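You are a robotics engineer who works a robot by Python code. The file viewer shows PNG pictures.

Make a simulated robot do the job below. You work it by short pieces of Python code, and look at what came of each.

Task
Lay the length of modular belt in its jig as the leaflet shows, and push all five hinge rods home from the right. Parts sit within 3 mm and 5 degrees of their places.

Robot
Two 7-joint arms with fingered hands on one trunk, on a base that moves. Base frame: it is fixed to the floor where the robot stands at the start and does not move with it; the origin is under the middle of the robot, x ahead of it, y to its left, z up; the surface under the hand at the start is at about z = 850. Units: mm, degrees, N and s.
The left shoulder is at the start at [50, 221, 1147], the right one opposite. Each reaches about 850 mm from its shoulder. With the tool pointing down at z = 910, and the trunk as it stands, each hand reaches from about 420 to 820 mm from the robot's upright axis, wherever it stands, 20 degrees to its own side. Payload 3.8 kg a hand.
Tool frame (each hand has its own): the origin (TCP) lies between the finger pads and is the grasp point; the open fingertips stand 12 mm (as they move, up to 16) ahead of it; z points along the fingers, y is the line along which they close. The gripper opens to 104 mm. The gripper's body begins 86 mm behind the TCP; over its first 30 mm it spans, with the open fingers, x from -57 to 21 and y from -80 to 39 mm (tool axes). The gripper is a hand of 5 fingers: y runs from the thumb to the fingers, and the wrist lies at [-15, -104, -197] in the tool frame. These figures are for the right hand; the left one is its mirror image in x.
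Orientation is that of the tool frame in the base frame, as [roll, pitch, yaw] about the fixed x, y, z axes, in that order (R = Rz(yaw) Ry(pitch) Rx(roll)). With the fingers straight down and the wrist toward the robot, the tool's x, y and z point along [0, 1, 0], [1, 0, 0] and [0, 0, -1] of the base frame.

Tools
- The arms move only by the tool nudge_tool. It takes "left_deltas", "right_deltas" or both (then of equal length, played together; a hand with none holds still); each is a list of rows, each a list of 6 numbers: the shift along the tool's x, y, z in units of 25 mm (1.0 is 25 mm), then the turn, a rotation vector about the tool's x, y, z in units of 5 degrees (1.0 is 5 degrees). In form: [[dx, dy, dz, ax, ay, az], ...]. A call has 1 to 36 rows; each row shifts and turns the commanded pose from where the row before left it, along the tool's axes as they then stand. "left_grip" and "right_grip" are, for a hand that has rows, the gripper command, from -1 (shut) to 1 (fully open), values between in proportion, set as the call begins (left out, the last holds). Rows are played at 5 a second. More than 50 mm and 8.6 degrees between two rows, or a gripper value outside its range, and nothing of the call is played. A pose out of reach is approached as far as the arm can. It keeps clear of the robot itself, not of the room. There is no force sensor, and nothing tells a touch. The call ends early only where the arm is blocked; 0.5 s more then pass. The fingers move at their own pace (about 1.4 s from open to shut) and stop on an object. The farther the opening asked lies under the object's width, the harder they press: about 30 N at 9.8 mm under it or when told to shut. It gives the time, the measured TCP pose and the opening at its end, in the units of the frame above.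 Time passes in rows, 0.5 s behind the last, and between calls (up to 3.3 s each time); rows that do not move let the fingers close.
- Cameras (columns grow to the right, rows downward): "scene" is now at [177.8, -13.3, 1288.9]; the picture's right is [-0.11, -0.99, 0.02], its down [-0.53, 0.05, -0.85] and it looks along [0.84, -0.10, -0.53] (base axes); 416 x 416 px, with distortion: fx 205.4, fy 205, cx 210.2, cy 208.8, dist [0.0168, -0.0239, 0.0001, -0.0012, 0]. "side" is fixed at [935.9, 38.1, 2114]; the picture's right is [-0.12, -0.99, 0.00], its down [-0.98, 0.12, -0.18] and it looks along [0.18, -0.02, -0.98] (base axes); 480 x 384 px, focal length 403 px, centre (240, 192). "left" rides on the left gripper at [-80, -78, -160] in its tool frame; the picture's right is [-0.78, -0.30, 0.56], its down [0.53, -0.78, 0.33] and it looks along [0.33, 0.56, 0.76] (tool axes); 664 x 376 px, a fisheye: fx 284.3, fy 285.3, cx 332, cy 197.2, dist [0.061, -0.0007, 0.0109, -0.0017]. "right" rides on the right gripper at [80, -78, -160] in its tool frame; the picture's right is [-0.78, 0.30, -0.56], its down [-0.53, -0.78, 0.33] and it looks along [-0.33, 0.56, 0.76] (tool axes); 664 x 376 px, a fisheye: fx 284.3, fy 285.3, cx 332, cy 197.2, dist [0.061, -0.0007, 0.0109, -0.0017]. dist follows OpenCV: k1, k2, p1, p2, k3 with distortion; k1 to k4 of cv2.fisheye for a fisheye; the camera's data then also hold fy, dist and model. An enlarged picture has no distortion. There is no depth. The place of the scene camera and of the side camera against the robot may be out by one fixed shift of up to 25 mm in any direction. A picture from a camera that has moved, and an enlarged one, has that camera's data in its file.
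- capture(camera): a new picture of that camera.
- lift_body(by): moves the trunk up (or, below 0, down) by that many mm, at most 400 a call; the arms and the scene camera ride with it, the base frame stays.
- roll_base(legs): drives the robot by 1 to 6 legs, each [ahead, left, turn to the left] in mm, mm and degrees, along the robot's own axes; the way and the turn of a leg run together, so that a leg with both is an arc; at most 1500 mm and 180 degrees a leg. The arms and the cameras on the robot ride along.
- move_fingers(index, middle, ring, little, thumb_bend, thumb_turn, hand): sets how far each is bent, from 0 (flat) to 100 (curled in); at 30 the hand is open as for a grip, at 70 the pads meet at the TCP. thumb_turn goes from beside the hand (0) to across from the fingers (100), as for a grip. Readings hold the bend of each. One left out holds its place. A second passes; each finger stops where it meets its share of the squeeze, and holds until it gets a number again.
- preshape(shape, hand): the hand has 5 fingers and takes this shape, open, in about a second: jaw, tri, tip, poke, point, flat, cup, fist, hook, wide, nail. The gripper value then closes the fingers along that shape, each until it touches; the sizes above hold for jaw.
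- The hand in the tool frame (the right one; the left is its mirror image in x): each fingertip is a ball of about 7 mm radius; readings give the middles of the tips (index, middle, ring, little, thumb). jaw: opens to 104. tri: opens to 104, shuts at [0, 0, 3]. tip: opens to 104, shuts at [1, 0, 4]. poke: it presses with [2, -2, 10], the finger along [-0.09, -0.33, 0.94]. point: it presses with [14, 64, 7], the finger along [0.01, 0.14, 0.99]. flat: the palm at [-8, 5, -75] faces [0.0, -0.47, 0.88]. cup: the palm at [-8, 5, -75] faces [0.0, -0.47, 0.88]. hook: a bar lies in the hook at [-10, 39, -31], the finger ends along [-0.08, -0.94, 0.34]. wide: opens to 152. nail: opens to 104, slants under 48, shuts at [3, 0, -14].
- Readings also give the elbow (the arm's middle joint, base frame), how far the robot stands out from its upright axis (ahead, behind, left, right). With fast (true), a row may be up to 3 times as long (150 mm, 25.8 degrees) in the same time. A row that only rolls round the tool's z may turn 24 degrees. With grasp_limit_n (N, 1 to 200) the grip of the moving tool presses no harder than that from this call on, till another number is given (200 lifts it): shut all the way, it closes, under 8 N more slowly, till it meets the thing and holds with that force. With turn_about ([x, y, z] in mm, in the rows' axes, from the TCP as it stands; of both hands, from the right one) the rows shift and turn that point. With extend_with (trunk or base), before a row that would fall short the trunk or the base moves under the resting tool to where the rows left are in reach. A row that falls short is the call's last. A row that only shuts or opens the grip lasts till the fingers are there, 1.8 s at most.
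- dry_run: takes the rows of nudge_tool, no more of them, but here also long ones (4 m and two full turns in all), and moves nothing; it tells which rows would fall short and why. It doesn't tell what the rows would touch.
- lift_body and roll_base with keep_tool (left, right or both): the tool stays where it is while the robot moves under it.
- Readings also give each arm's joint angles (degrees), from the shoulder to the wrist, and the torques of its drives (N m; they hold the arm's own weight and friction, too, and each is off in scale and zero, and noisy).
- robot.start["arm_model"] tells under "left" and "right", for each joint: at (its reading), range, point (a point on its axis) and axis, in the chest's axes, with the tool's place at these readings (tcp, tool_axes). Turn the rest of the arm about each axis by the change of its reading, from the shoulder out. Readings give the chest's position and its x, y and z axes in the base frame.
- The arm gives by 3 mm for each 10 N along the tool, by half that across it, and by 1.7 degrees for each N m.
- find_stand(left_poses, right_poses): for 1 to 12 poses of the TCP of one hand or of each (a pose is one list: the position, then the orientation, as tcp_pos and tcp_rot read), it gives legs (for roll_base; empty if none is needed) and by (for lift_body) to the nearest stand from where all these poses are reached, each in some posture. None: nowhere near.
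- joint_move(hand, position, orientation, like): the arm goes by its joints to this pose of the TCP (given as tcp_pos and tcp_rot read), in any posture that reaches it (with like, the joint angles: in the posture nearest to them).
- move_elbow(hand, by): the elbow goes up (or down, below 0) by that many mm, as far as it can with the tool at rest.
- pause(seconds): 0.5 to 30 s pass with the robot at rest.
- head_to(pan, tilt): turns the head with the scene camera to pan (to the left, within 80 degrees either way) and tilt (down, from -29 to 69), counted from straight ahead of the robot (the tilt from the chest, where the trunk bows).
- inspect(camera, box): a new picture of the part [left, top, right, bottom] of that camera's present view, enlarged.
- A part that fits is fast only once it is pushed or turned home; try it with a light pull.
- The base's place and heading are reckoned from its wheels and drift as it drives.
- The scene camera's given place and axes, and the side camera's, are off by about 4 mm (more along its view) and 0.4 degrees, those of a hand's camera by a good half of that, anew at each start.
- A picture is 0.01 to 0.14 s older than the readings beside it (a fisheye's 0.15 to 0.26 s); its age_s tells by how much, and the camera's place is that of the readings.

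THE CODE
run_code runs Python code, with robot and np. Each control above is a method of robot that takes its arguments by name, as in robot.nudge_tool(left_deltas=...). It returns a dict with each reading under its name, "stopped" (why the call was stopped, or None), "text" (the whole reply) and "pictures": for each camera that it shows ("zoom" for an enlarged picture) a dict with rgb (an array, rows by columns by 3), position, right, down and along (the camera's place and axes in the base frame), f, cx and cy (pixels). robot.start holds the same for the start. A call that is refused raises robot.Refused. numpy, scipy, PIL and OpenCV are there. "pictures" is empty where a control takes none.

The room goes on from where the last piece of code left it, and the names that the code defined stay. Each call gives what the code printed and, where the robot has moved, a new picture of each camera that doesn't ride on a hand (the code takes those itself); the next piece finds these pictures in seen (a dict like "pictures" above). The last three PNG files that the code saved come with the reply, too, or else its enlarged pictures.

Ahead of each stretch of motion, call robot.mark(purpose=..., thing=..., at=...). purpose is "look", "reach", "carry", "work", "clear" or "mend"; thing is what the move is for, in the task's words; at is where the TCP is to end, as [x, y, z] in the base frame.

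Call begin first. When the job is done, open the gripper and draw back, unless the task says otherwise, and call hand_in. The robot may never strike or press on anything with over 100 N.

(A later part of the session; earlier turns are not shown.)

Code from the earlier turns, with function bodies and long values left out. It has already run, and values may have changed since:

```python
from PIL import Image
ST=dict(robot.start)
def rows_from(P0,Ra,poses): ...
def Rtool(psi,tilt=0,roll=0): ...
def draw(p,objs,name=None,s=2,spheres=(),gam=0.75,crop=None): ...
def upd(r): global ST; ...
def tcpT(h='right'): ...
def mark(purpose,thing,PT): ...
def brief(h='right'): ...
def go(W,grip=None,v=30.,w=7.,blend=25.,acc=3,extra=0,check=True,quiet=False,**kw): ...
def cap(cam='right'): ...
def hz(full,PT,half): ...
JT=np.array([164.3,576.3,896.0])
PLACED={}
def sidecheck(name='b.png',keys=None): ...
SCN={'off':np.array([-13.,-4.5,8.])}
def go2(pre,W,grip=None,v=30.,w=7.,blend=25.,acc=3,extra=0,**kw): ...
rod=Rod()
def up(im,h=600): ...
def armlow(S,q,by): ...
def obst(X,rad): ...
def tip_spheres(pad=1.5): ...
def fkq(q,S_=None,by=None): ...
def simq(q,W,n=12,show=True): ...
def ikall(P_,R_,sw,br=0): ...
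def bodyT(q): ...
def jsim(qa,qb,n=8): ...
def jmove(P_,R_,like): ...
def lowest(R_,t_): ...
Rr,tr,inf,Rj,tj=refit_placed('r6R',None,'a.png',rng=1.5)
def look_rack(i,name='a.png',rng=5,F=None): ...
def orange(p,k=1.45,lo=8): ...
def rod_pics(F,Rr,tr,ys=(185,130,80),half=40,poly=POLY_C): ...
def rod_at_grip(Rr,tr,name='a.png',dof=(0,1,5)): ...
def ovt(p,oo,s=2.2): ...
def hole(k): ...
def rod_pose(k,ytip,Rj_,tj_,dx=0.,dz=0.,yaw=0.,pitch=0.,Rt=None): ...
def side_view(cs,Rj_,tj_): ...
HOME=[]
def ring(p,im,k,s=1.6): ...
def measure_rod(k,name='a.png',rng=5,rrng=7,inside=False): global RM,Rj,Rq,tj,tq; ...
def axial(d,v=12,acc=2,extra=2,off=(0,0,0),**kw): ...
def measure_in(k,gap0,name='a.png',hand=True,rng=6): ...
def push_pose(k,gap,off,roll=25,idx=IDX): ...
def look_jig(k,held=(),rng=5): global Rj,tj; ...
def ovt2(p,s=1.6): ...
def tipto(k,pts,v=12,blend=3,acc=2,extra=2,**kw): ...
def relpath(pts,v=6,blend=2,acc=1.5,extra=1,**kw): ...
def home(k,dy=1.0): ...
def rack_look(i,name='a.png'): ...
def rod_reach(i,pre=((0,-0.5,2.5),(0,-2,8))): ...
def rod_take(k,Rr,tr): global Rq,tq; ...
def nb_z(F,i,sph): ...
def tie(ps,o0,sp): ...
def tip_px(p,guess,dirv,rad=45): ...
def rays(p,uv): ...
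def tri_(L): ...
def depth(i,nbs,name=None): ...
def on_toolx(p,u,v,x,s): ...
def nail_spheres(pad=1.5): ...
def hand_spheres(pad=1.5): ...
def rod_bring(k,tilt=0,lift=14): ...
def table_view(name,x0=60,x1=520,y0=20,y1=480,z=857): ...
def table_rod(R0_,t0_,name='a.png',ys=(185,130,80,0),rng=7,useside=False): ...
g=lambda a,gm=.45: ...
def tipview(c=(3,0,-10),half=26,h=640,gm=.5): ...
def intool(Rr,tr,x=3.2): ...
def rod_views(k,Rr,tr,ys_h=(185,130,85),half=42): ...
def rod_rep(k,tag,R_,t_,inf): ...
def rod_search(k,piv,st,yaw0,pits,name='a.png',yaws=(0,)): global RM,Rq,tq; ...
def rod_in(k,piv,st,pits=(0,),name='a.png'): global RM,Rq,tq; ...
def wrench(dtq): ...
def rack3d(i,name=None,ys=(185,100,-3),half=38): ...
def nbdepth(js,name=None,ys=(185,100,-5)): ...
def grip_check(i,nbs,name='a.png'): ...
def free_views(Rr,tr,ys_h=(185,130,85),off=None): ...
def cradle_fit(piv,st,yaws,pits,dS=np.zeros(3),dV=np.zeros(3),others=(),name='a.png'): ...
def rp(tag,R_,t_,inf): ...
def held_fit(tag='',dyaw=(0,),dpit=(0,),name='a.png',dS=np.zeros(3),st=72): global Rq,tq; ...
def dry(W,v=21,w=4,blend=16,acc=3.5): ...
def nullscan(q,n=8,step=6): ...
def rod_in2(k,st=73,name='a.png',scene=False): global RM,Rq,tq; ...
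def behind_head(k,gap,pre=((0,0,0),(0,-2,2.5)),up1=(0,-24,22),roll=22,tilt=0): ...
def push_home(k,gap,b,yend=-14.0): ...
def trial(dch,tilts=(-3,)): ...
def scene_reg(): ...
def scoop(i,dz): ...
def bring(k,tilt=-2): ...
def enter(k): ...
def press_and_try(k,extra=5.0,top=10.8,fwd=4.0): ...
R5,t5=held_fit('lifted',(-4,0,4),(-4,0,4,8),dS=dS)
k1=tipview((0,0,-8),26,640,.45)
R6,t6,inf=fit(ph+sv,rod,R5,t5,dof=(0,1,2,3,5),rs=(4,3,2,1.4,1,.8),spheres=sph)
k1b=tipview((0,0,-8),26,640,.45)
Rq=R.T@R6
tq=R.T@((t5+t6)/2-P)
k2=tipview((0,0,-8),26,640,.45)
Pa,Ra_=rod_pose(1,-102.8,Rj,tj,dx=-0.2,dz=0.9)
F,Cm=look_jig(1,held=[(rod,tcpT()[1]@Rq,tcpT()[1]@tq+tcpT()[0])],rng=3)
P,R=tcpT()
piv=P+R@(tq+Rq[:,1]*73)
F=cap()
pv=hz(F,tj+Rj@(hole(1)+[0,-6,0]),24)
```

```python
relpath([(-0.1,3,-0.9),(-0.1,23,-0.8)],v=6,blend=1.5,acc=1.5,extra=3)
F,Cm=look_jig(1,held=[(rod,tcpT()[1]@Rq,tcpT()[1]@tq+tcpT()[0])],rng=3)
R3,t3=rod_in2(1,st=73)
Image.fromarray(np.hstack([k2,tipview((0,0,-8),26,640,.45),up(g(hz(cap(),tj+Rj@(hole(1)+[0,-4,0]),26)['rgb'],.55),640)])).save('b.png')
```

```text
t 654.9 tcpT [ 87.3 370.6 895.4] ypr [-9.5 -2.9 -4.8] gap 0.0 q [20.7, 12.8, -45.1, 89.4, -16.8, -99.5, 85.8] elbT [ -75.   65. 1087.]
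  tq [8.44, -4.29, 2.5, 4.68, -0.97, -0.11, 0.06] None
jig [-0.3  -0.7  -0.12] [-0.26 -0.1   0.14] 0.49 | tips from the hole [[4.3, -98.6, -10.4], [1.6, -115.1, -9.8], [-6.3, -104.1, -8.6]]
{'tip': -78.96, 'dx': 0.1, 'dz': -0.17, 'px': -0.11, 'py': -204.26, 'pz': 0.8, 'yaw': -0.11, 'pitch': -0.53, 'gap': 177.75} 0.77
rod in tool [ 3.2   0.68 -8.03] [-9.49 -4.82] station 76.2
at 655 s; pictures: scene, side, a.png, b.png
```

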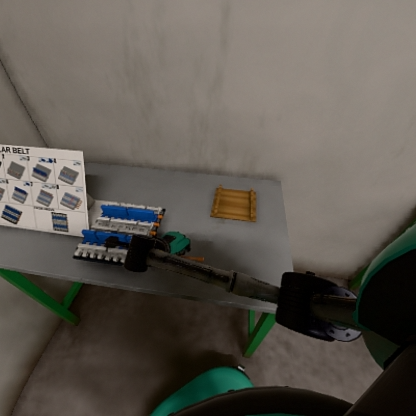

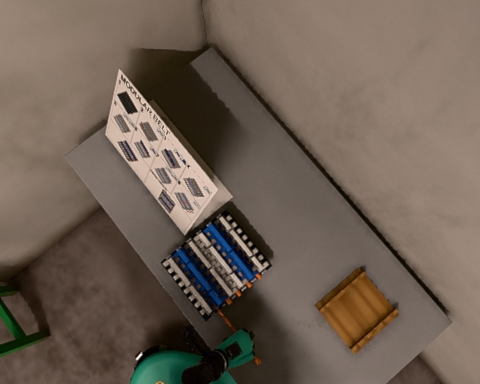

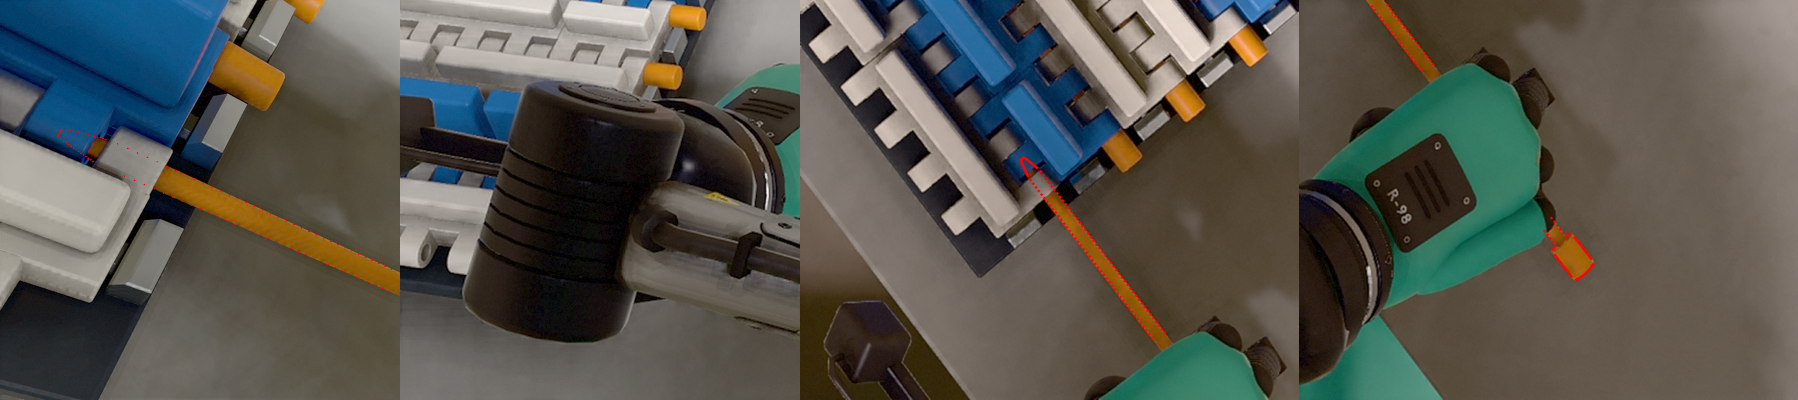

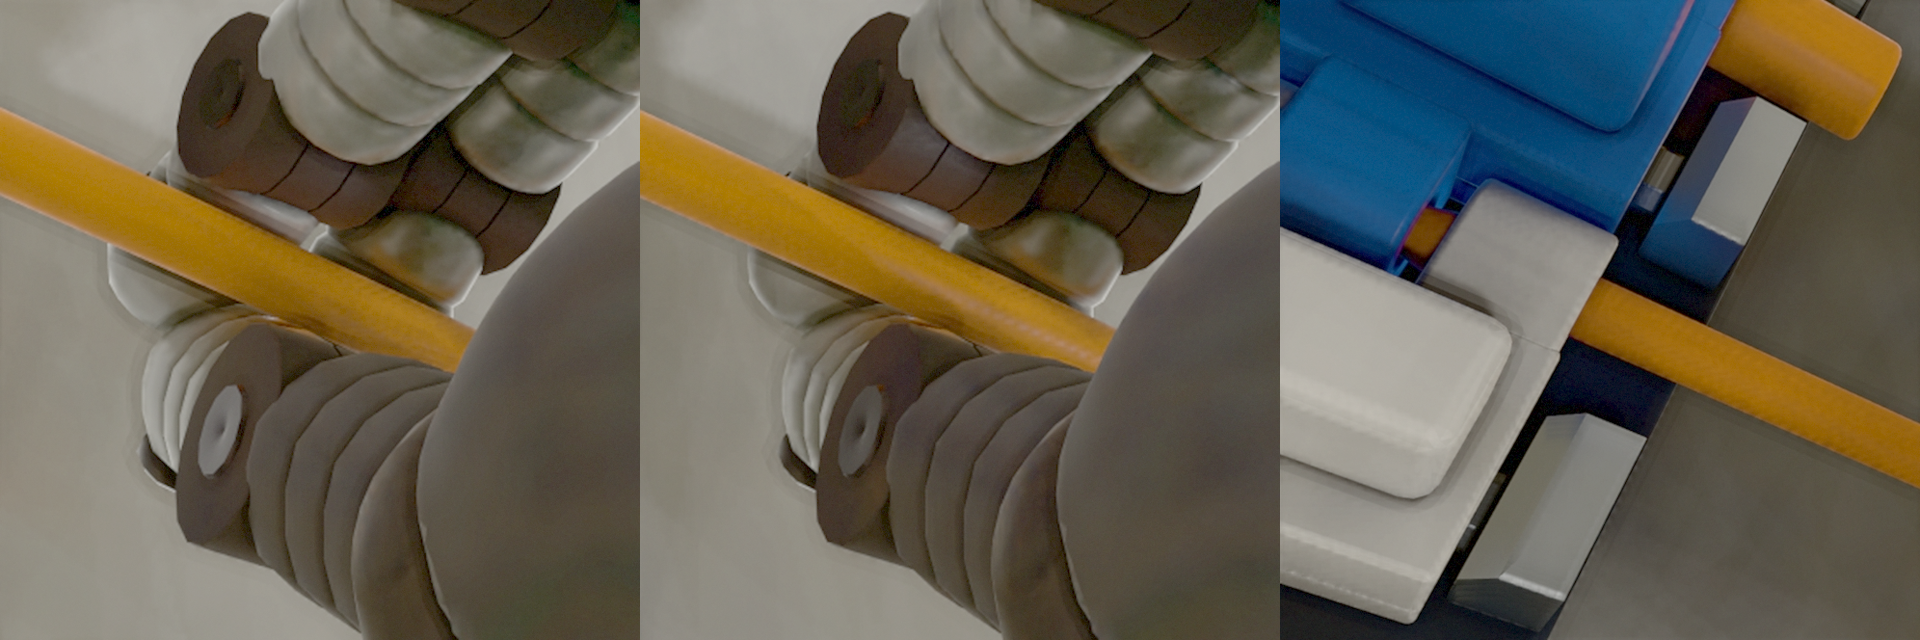

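```python
relpath([(0.1,73,-0.7)],v=10,acc=2,extra=3)
F,Cm=look_jig(1,held=[(rod,tcpT()[1]@Rq,tcpT()[1]@tq+tcpT()[0])],rng=3)
R3,t3=rod_in2(1,st=73)
Image.fromarray(np.hstack([k2,tipview((0,0,-8),26,640,.45),tipview((25,0,-8),50,640,.5)])).save('b.png')
```

```text
t 657.6 tcpT [ 88.3 444.9 893.6] ypr [-9.4 -2.9 -4.7] gap 0.0 q [30.1, 0.8, -46.1, 70.4, -18.4, -95.8, 87.2] elbT [ -79.  140. 1107.]
  tq [9.94, -6.43, 1.86, 4.95, -1.0, -0.13, 0.05] None
jig [ 0.04  0.76 -0.52] [-0.1  -0.05  0.11] 0.64 | tips from the hole [[4.7, -25.5, -12.1], [2.0, -42.0, -11.5], [-5.9, -30.9, -10.2]]
{'tip': -6.18, 'dx': -0.5, 'dz': 0.58, 'px': -0.37, 'py': -131.48, 'pz': 0.47, 'yaw': 0.23, 'pitch': 0.2, 'gap': 104.98} 0.67
rod in tool [ 3.2   0.03 -9.42] [-9.84 -5.42] station 76.7
at 658 s; pictures: scene, side, a.png, b.png
```

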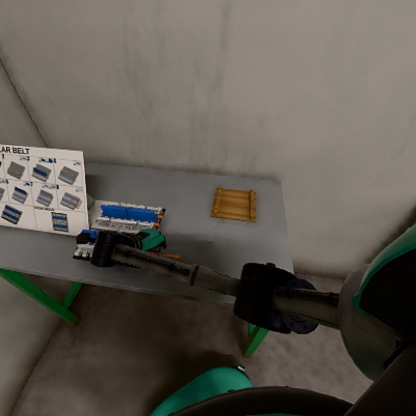

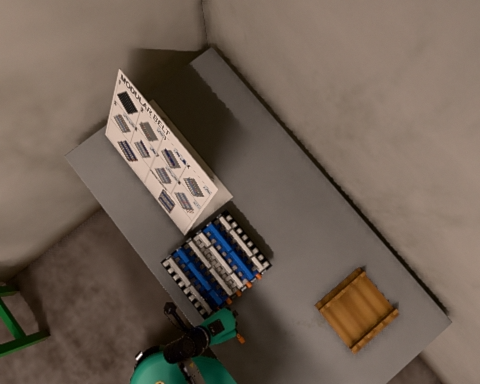

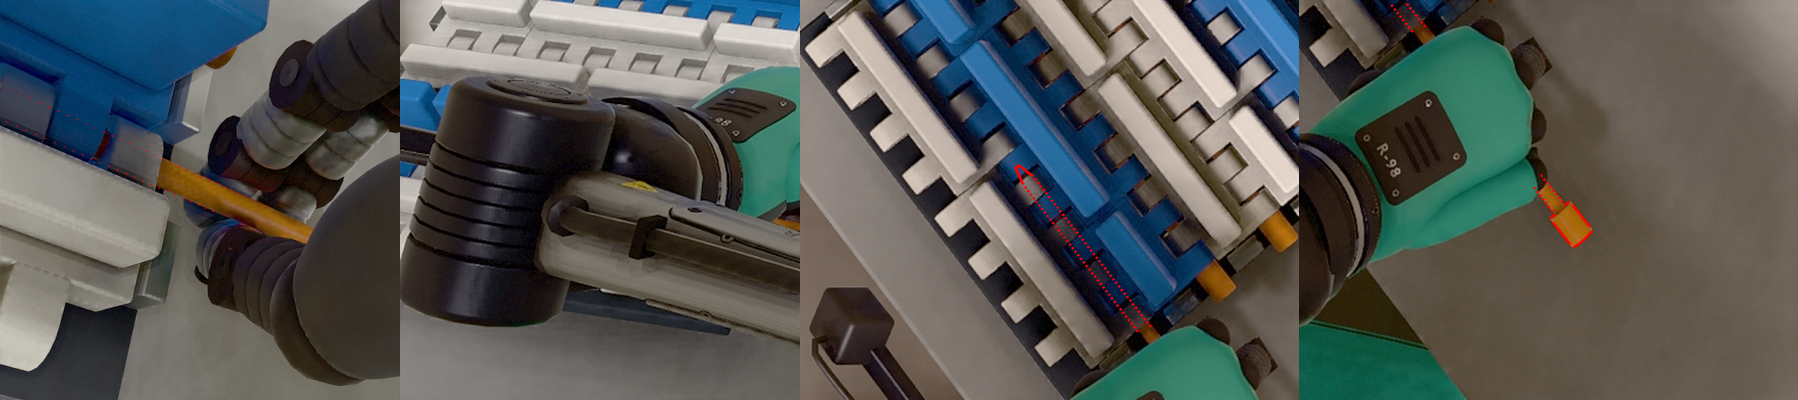

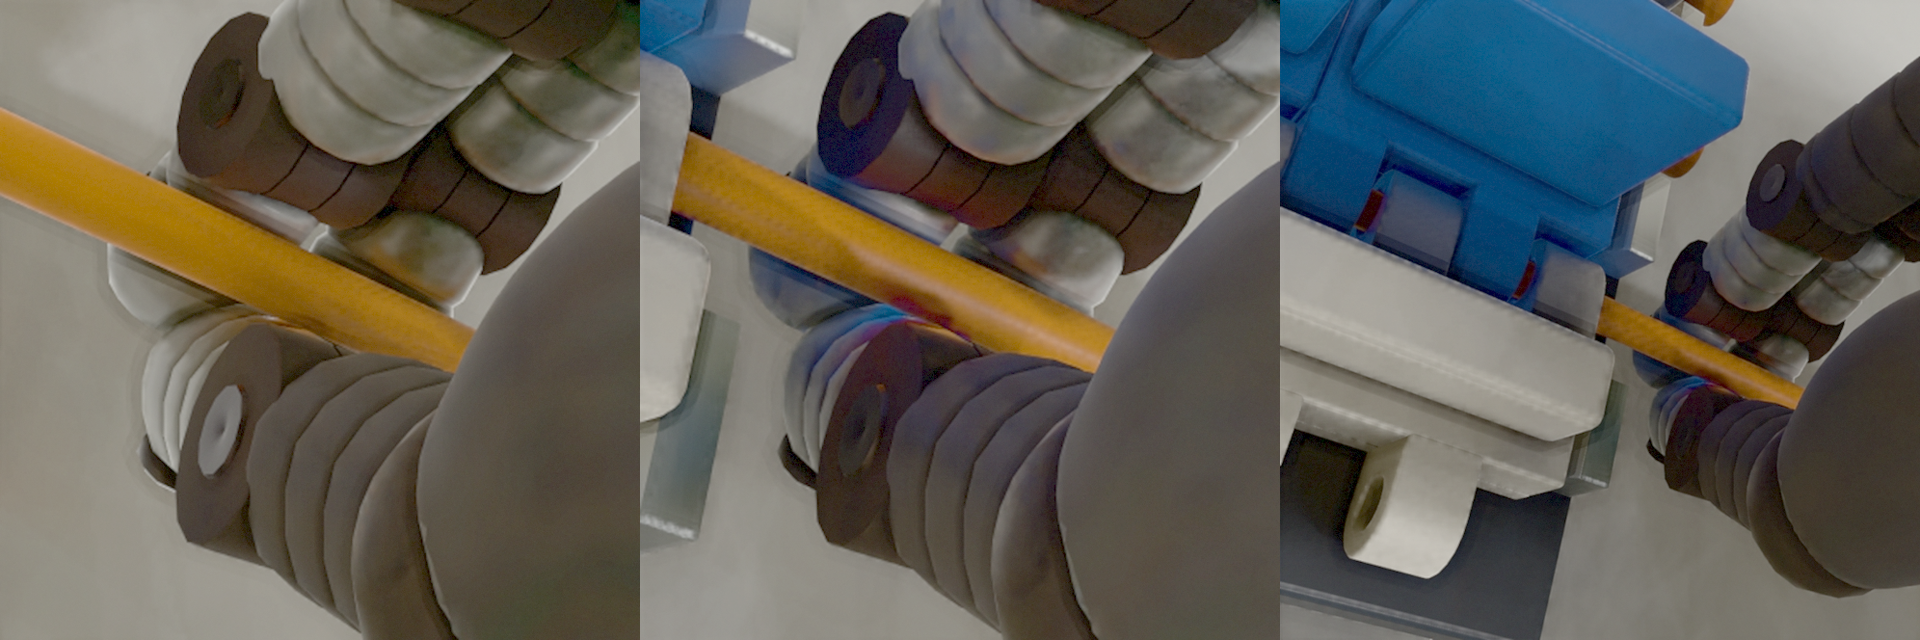

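```python
gp,b=behind_head(1,105.0)
```

```text
t 661.0 tcpT [ 74.4 331.7 902.8] ypr [ 0.3  0.  21.9] gap 14.0 q [-1.7, 33.2, -35.3, 114.8, -10.6, -69.2, 94.7] elbT [ -91.  -77. 1096.]
[[9.3, 14.8, 4.6], [-9.0, 14.7, 4.2], [-24.9, -7.6, -54.9], [-36.0, -7.8, -62.4], [1.1, -15.1, 3.4]]
jig [ 0.66  0.08 -0.42] [-0.15 -0.02  0.15] 0.56 | tips from the hole [[-0.8, -134.4, -0.1], [-0.9, -151.5, -6.5], [-30.7, -142.5, -2.0]]
rod 1: head gap 105.11 | at the face dx -0.17 dz 0.46 | at the head dx -0.54 dz -1.54 {'n': 569, 'used': 471, 'med': 0.116, 'inl': 0.65} scene 0.55
at 661 s; pictures: scene, side, a.png, b.png
```

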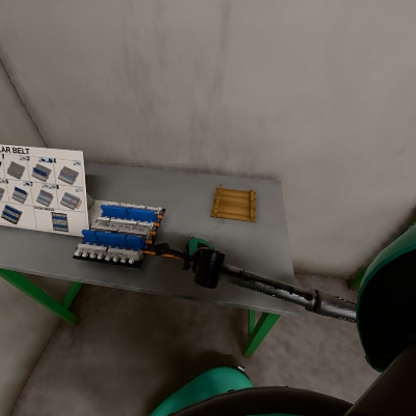

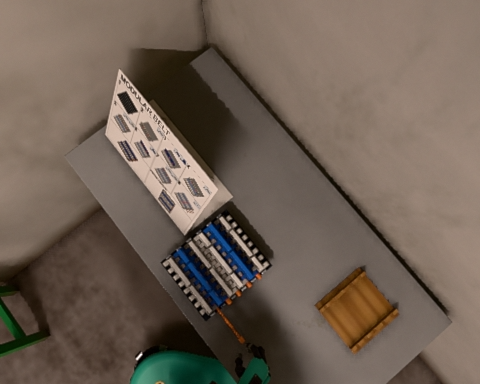

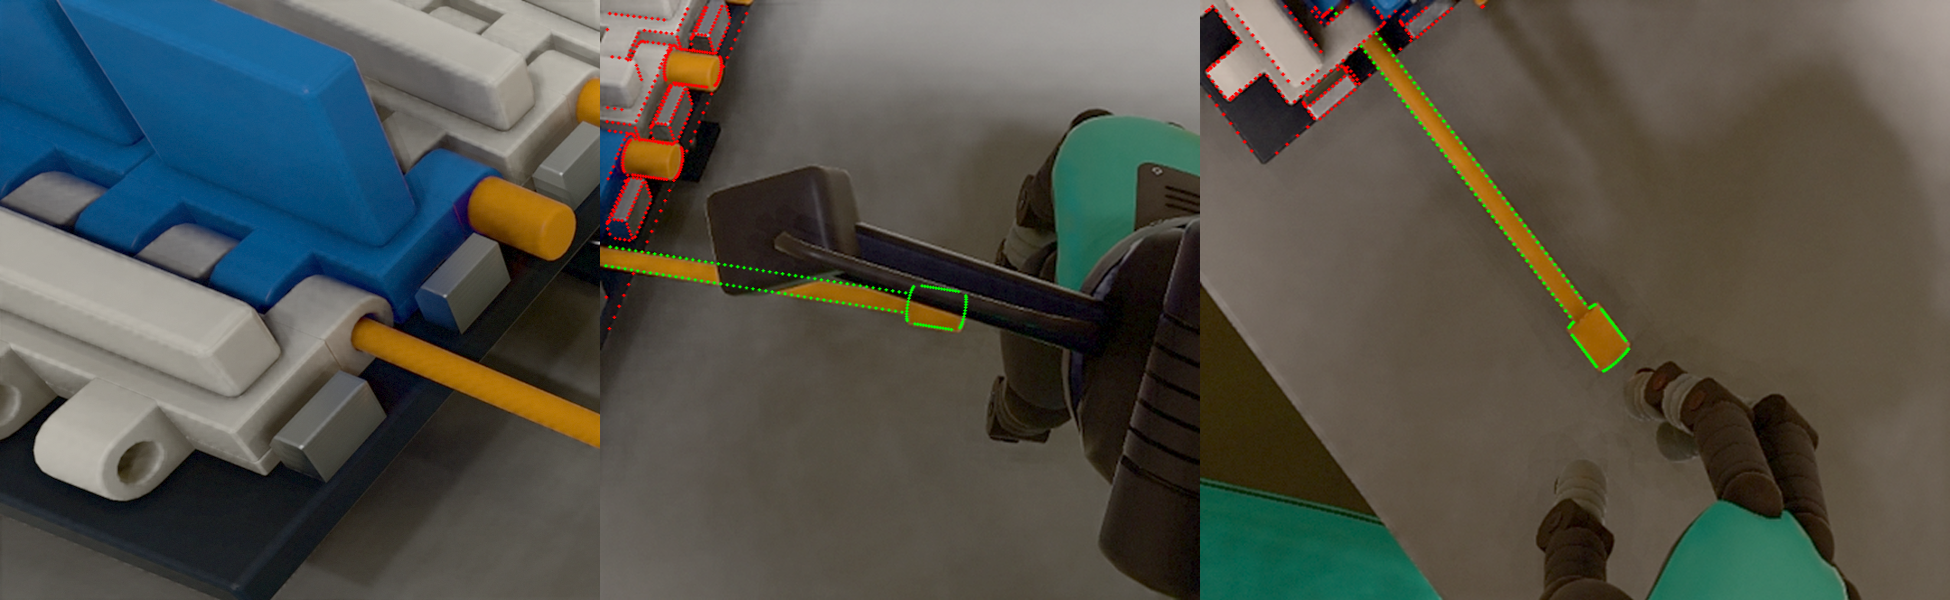

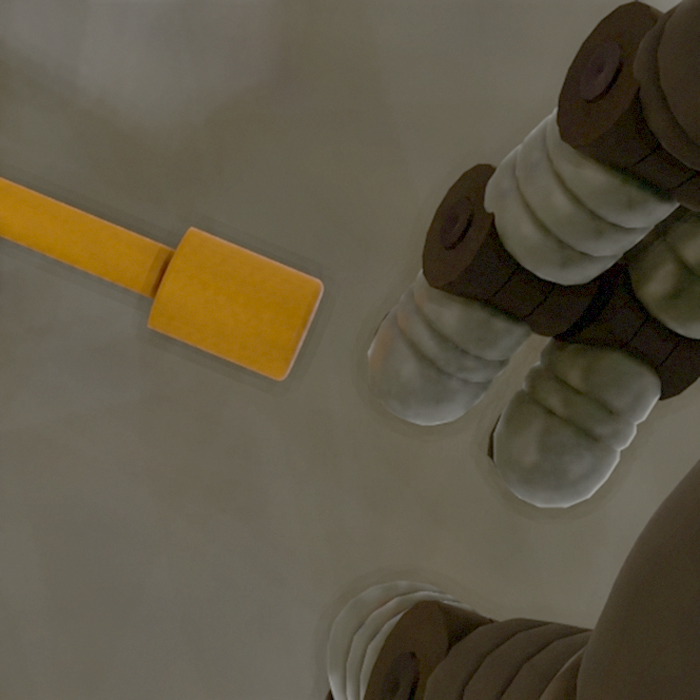

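```python
b=b+np.array([-0.7,0,-1.0])
i1=push_home(1,gp,b,yend=-13.0); Image.fromarray(i1).save('a.png')
```

```text
t 664.3 tcpT [ 73.7 448.3 901.1] ypr [-0.   0.2 21.6] gap 14.4 q [15.0, 15.4, -42.8, 94.7, -14.2, -72.3, 93.5] elbT [ -83.   38. 1079.]
[9.87, -8.29, 1.5, 7.46, -0.26, 1.91, 0.2] [8.1, 14.6, 4.2]
jig [ 0.34 -0.05 -0.59] [-0.17  0.12  0.08] 0.58 | tips from the hole [[-0.7, -19.0, -2.4], [-0.7, -34.9, -8.7], [-30.4, -25.7, -4.2]]
at 664 s; pictures: scene, side, a.png
```

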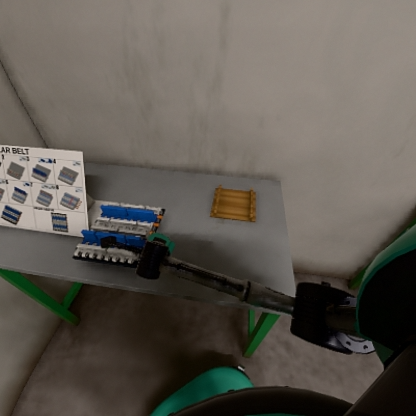

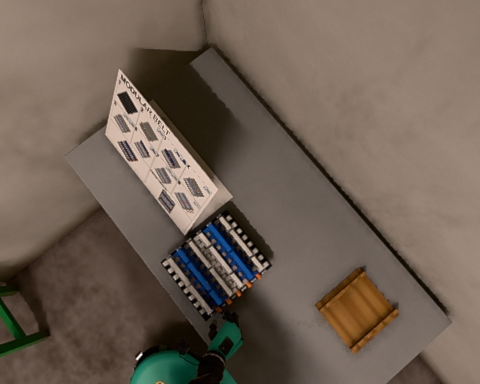

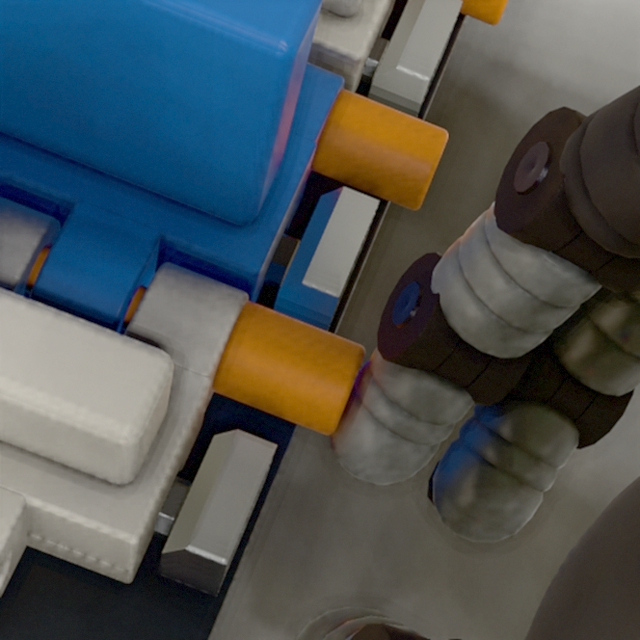

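```python
i2,tA=press_and_try(1,4.5,top=11.6,fwd=3.6)
Image.fromarray(np.hstack([i1,i2])).save('a.png')
```

```text
t 667.3 tcpT [ 72.2 456.6 918.2] ypr [ 0.6  0.  22.2] gap 13.6 q [15.7, 14.7, -42.2, 96.1, -13.9, -73.4, 92.1] elbT [ -85.   42. 1078.]
[ 6.11 -2.41  1.91  3.77 -0.45 -0.24 -0.07]
jig [-0.1  -0.47  1.32] [-0.25  0.23 -0.02] 0.61 | tips from the hole [[-1.7, -10.3, 12.6], [-1.5, -26.1, 6.1], [-31.4, -17.3, 10.6]]
at 668 s; pictures: scene, side, a.png
```

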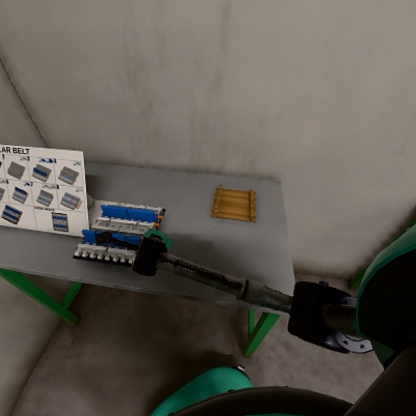

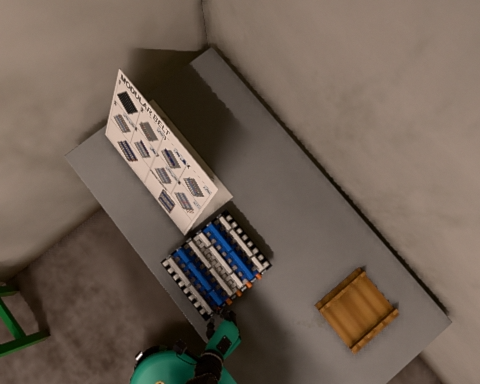

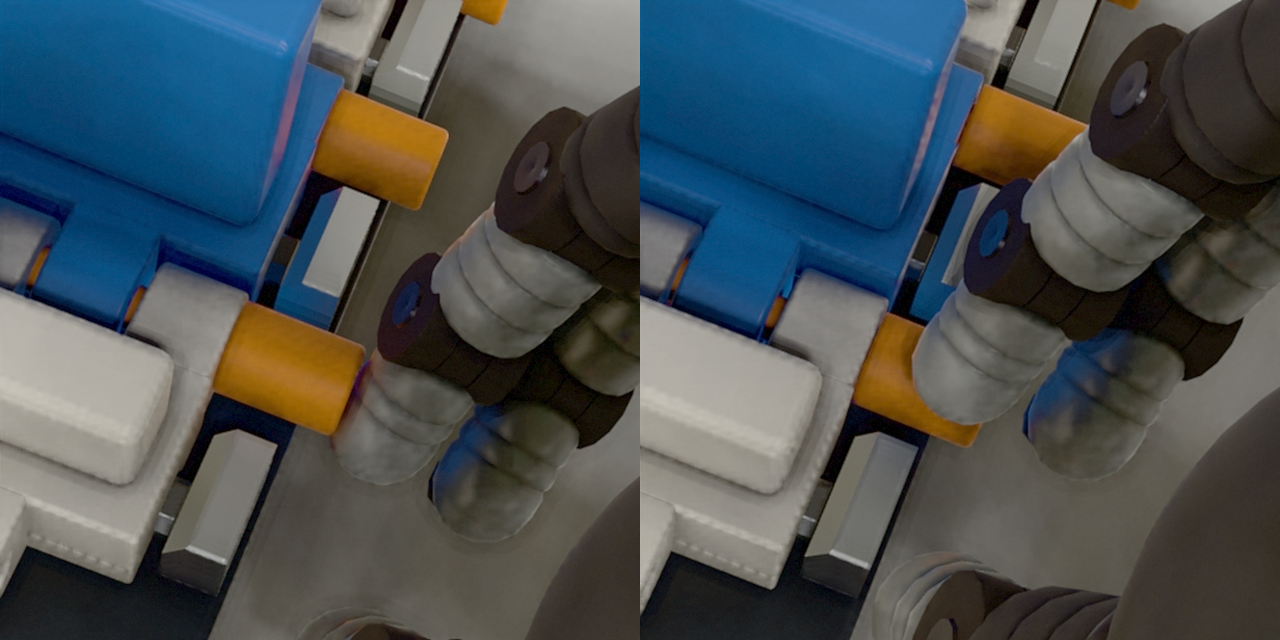

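```python
P,R=tcpT()
upd(robot.nudge_tool(right_deltas=rows_from(P,R,[(P+Rj@[0,-d,0],R) for d in (2,4,6)])+[[0.]*6]*2)); brief(); print(ST['right_joint torques'])
F,Cm=look_jig(1,rng=4)
i3=up(g(hz(F,tj+Rj@(hole(1)+[10,-8,0]),40)['rgb'],.6),640)
Image.fromarray(np.hstack([i2,i3])).save('a.png')
```

```text
t 669.0 tcpT [ 72.3 449.2 916.8] ypr [ 0.4  0.  22.1] gap 14.2 q [14.7, 15.6, -41.9, 97.2, -13.8, -73.5, 92.1] elbT [ -86.   35. 1075.]
[6.85, -3.4, 1.88, 4.42, -0.4, 0.11, -0.03]
jig [-0.34 -0.87  1.42] [-0.22  0.2  -0.02] 0.6 | tips from the hole [[-0.4, -16.3, 10.7], [-1.2, -33.2, 4.7], [-31.1, -24.2, 9.2]]
at 669 s; pictures: scene, side, a.png
```

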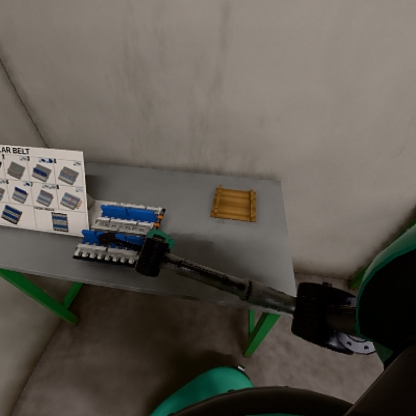

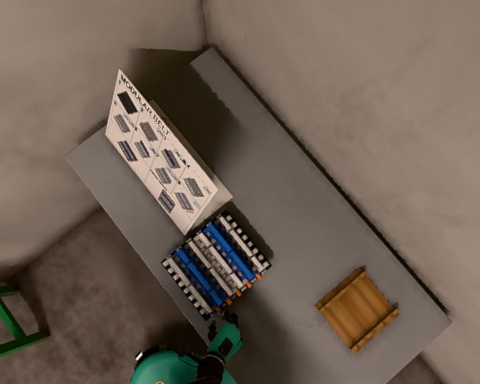

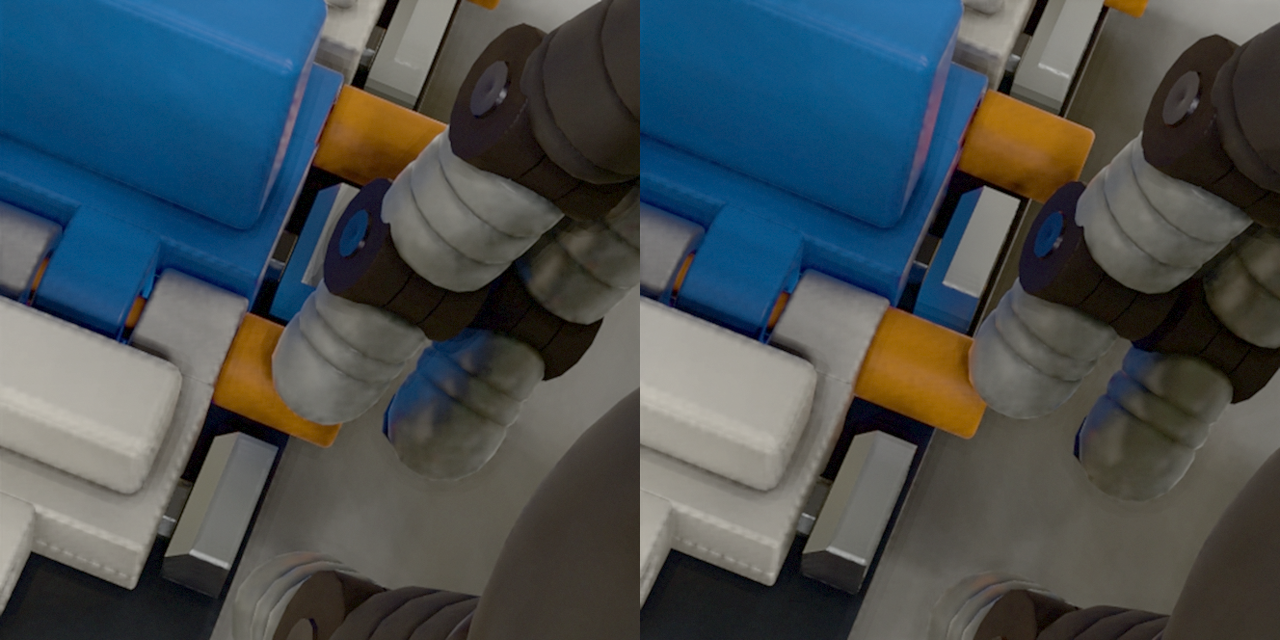

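```python
P,R=tcpT(); Pe=np.array([165,300,975.]); mark('clear','modular belt',Pe)
go2([(0,-4,4)],[(P+[8,-40,24],R),(Pe,Rtool(0.4,0,12))],grip=1.0,v=30,w=6,blend=14,acc=2.2,extra=3)
print(ST['right_finger_gap'],ST['left_tcp_pos'])
home(1,1.3)
sidecheck(name='b.png')
F=cap(); Fs=cap('scene')
Image.fromarray(np.hstack([g(up(hz(F,JT+[0,-70,10],115)['rgb'],950),.7),g(up(hz(Fs,JT+[0,0,15]+SCN['off'],150)['rgb'],950),.75)])).save('a.png')
```

```text
t 671.7 tcpT [165.9 301.  972.3] ypr [ 0.5  0.2 11.7] gap 102.8 q [9.9, 37.5, -26.6, 114.0, 6.0, -81.9, 77.6] elbT [ -36.  -65. 1116.]
102.8 [501.5, 590.1, 555.0]
r1L dx -0.18 dy 0.97 yaw 0.11 0.75
r1R dx -0.08 dy 1.26 yaw 0.31 0.79
r2L dx -0.40 dy 1.14 yaw 0.13 0.64
r2M dx 0.03 dy 1.31 yaw 0.30 0.7
r2R dx 0.11 dy 1.59 yaw 0.31 0.76
r3R dx -0.03 dy 1.26 yaw 0.24 0.71
r3L dx -0.08 dy 1.01 yaw 0.15 0.66
r4L dx 0.13 dy 1.07 yaw -0.19 0.67
r4M dx -0.29 dy 1.36 yaw 0.05 0.7
r4R dx -0.30 dy 1.68 yaw 0.04 0.76
r5L dx -0.30 dy 1.08 yaw 0.18 0.78
r5R dx -0.34 dy 1.35 yaw 0.00 0.79
r6L dx 0.50 dy 1.06 yaw -0.17 0.66
r6M dx 0.47 dy 0.88 yaw 0.12 0.63
r6R dx -0.04 dy 0.96 yaw -0.34 0.65
at 672 s; pictures: scene, side, b.png, a.png
```

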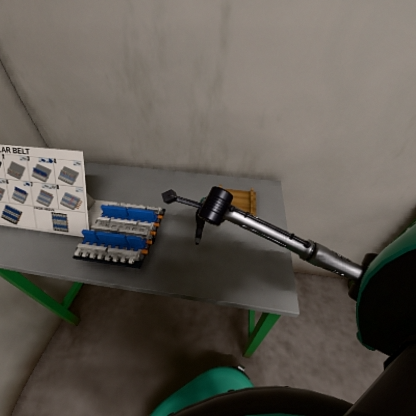

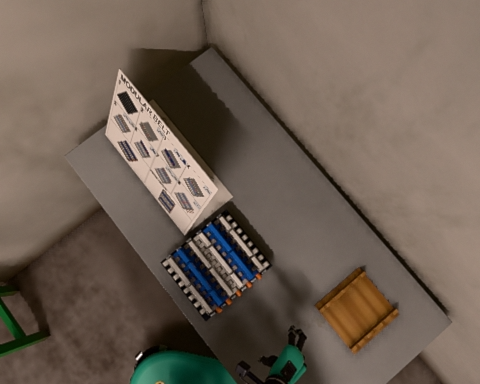

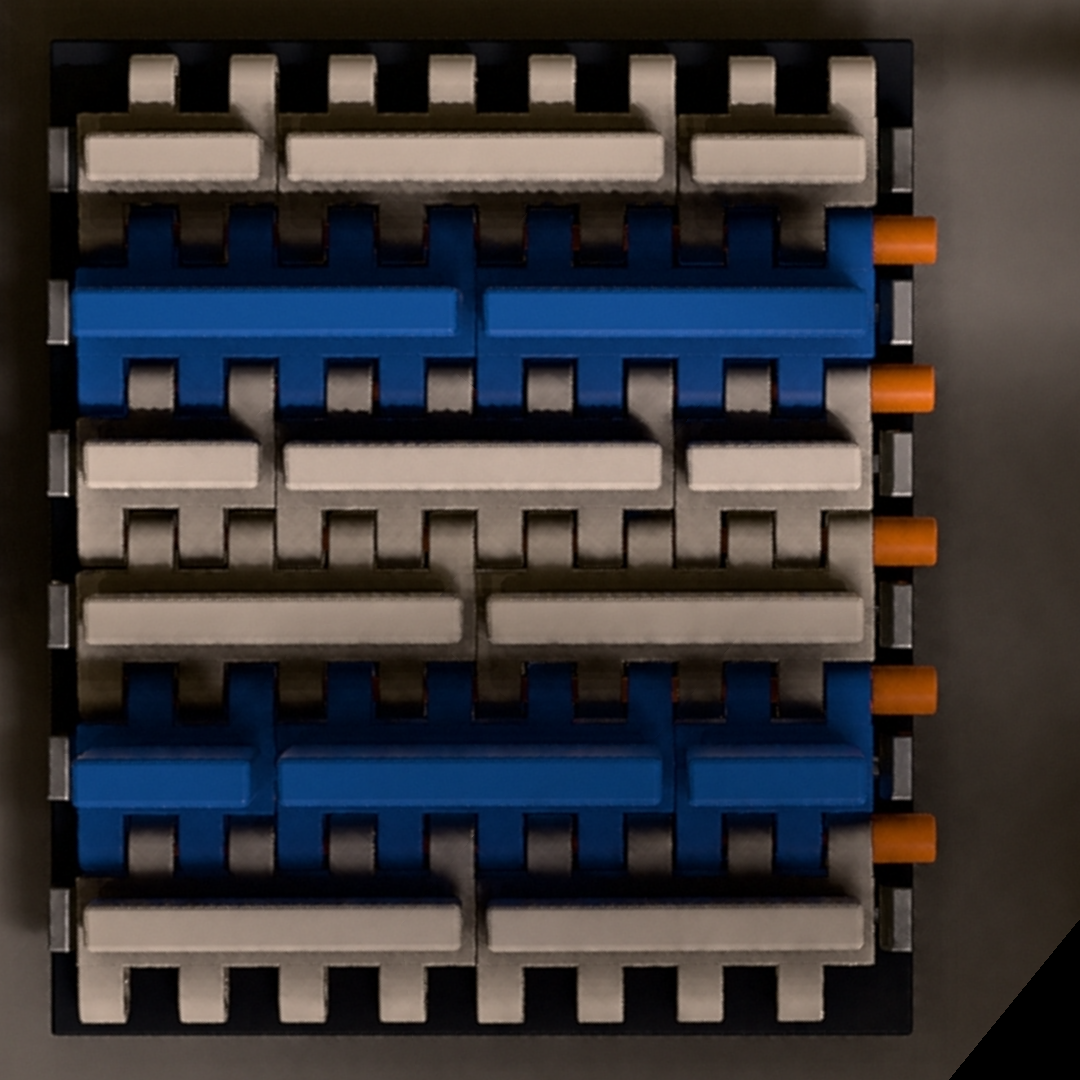

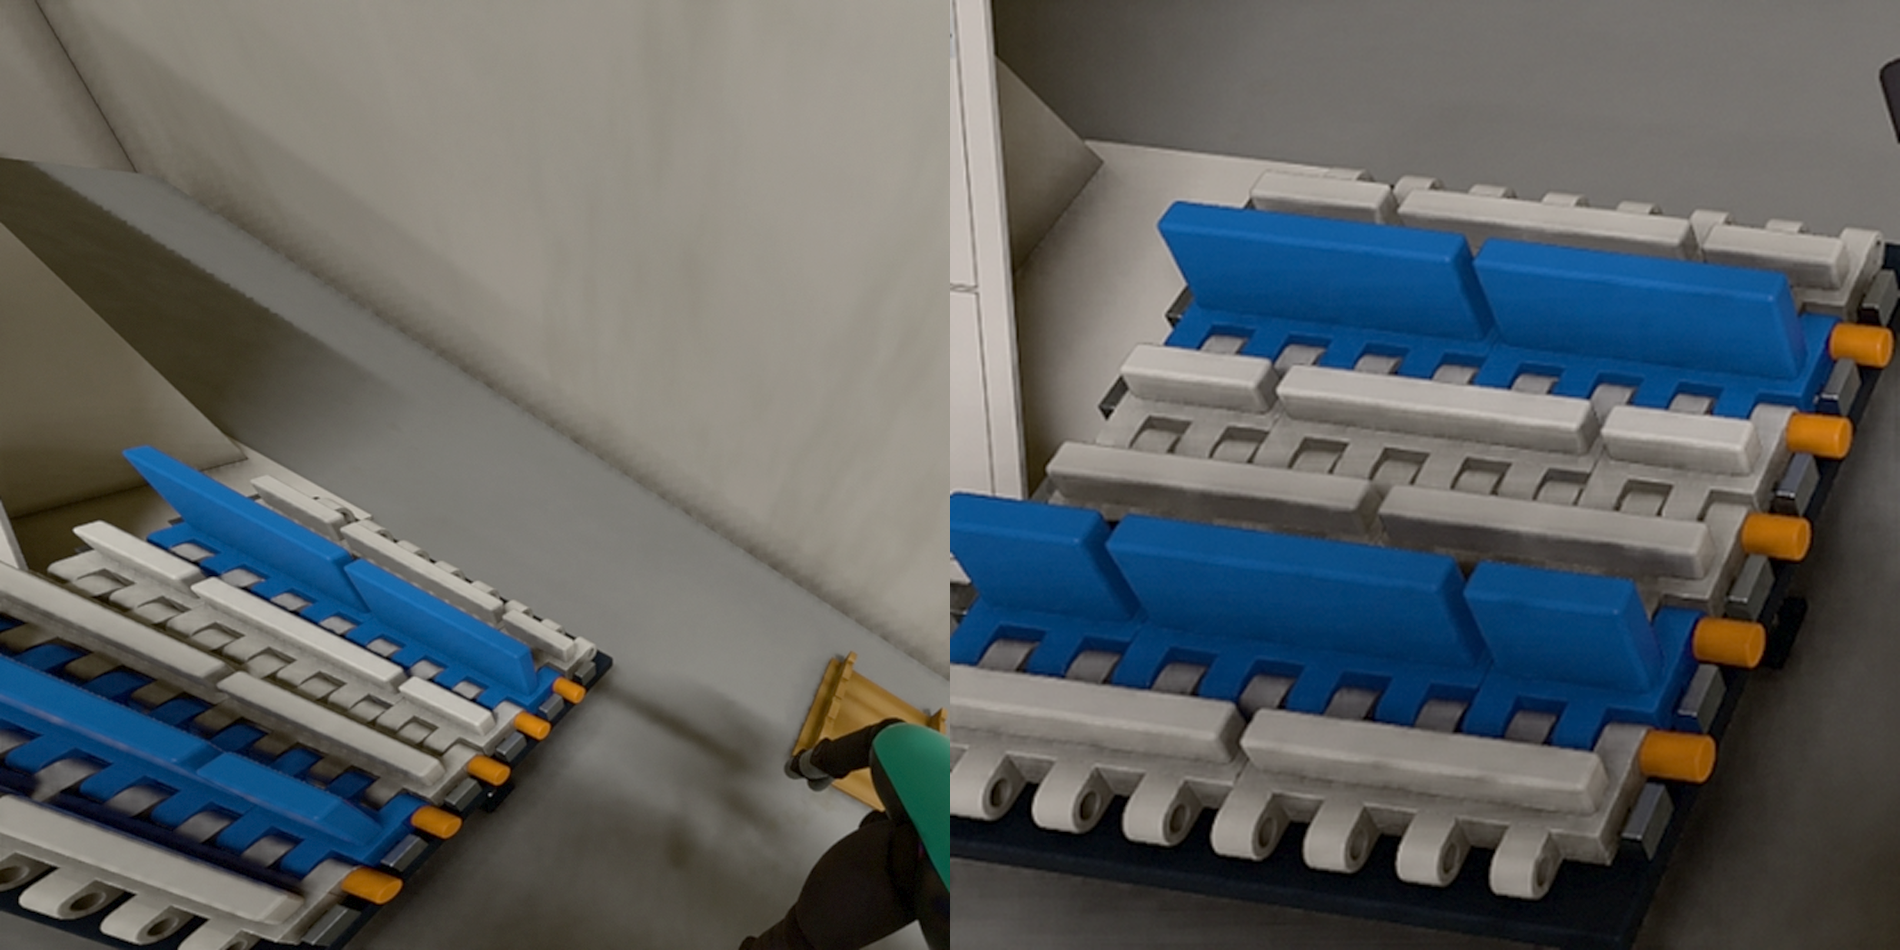

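```python
z1=robot.inspect(camera='scene',box=[20,165,95,240])['pictures']['zoom']['rgb']
z2=robot.inspect(camera='scene',box=[42,205,77,240])['pictures']['zoom']['rgb']
Image.fromarray(np.hstack([g(up(z1,900),.8),g(up(z2,900),.8)])).save('a.png')
s0=robot.start['pictures']['side']['rgb']; s1=robot.capture(camera='side')['pictures']['side']['rgb']
Image.fromarray(np.hstack([up(s0,768),up(s1,768)])).save('b.png')
```

```text
at 672 s; pictures: a.png, b.png
```

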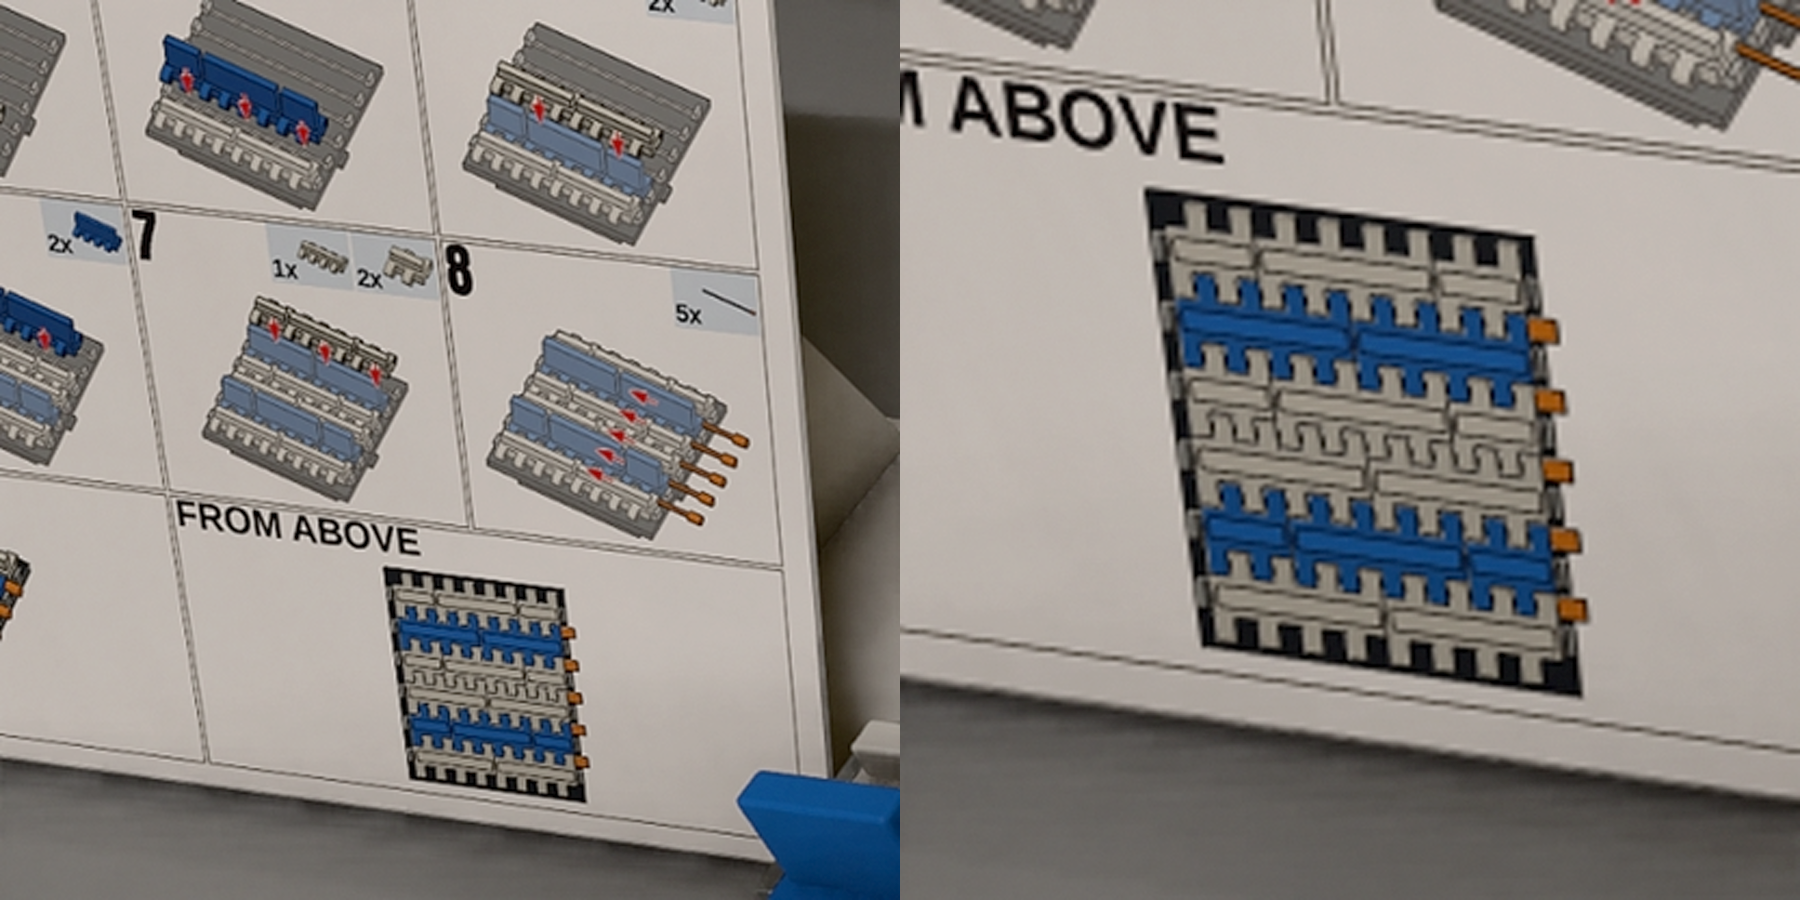

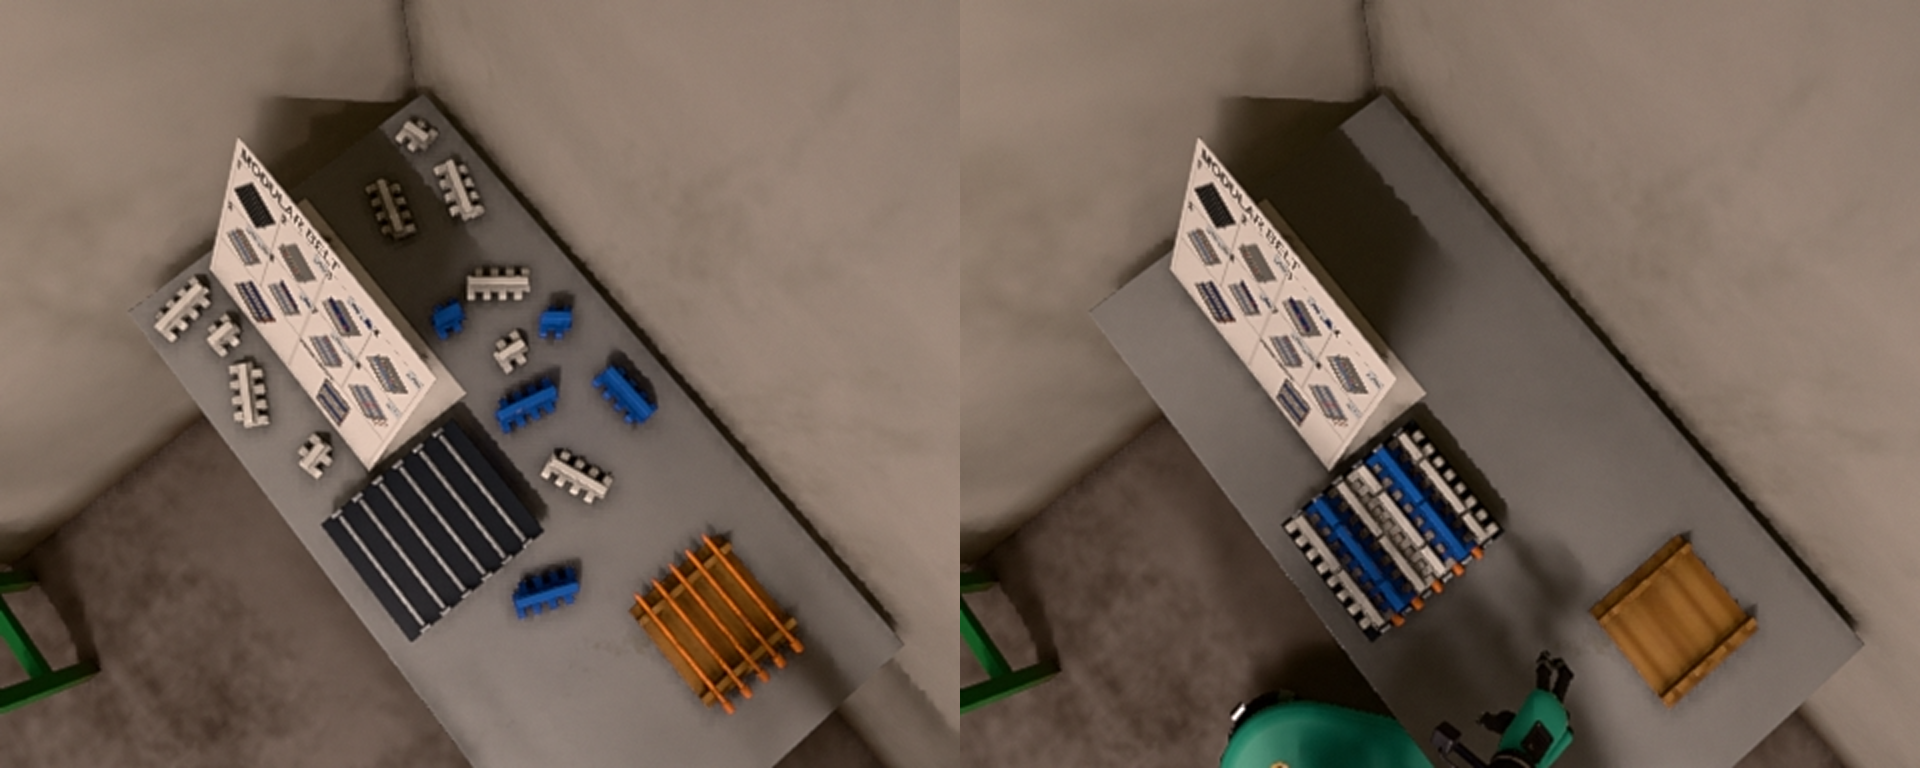

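Request:
hand_in()

```text
Handed in.
```

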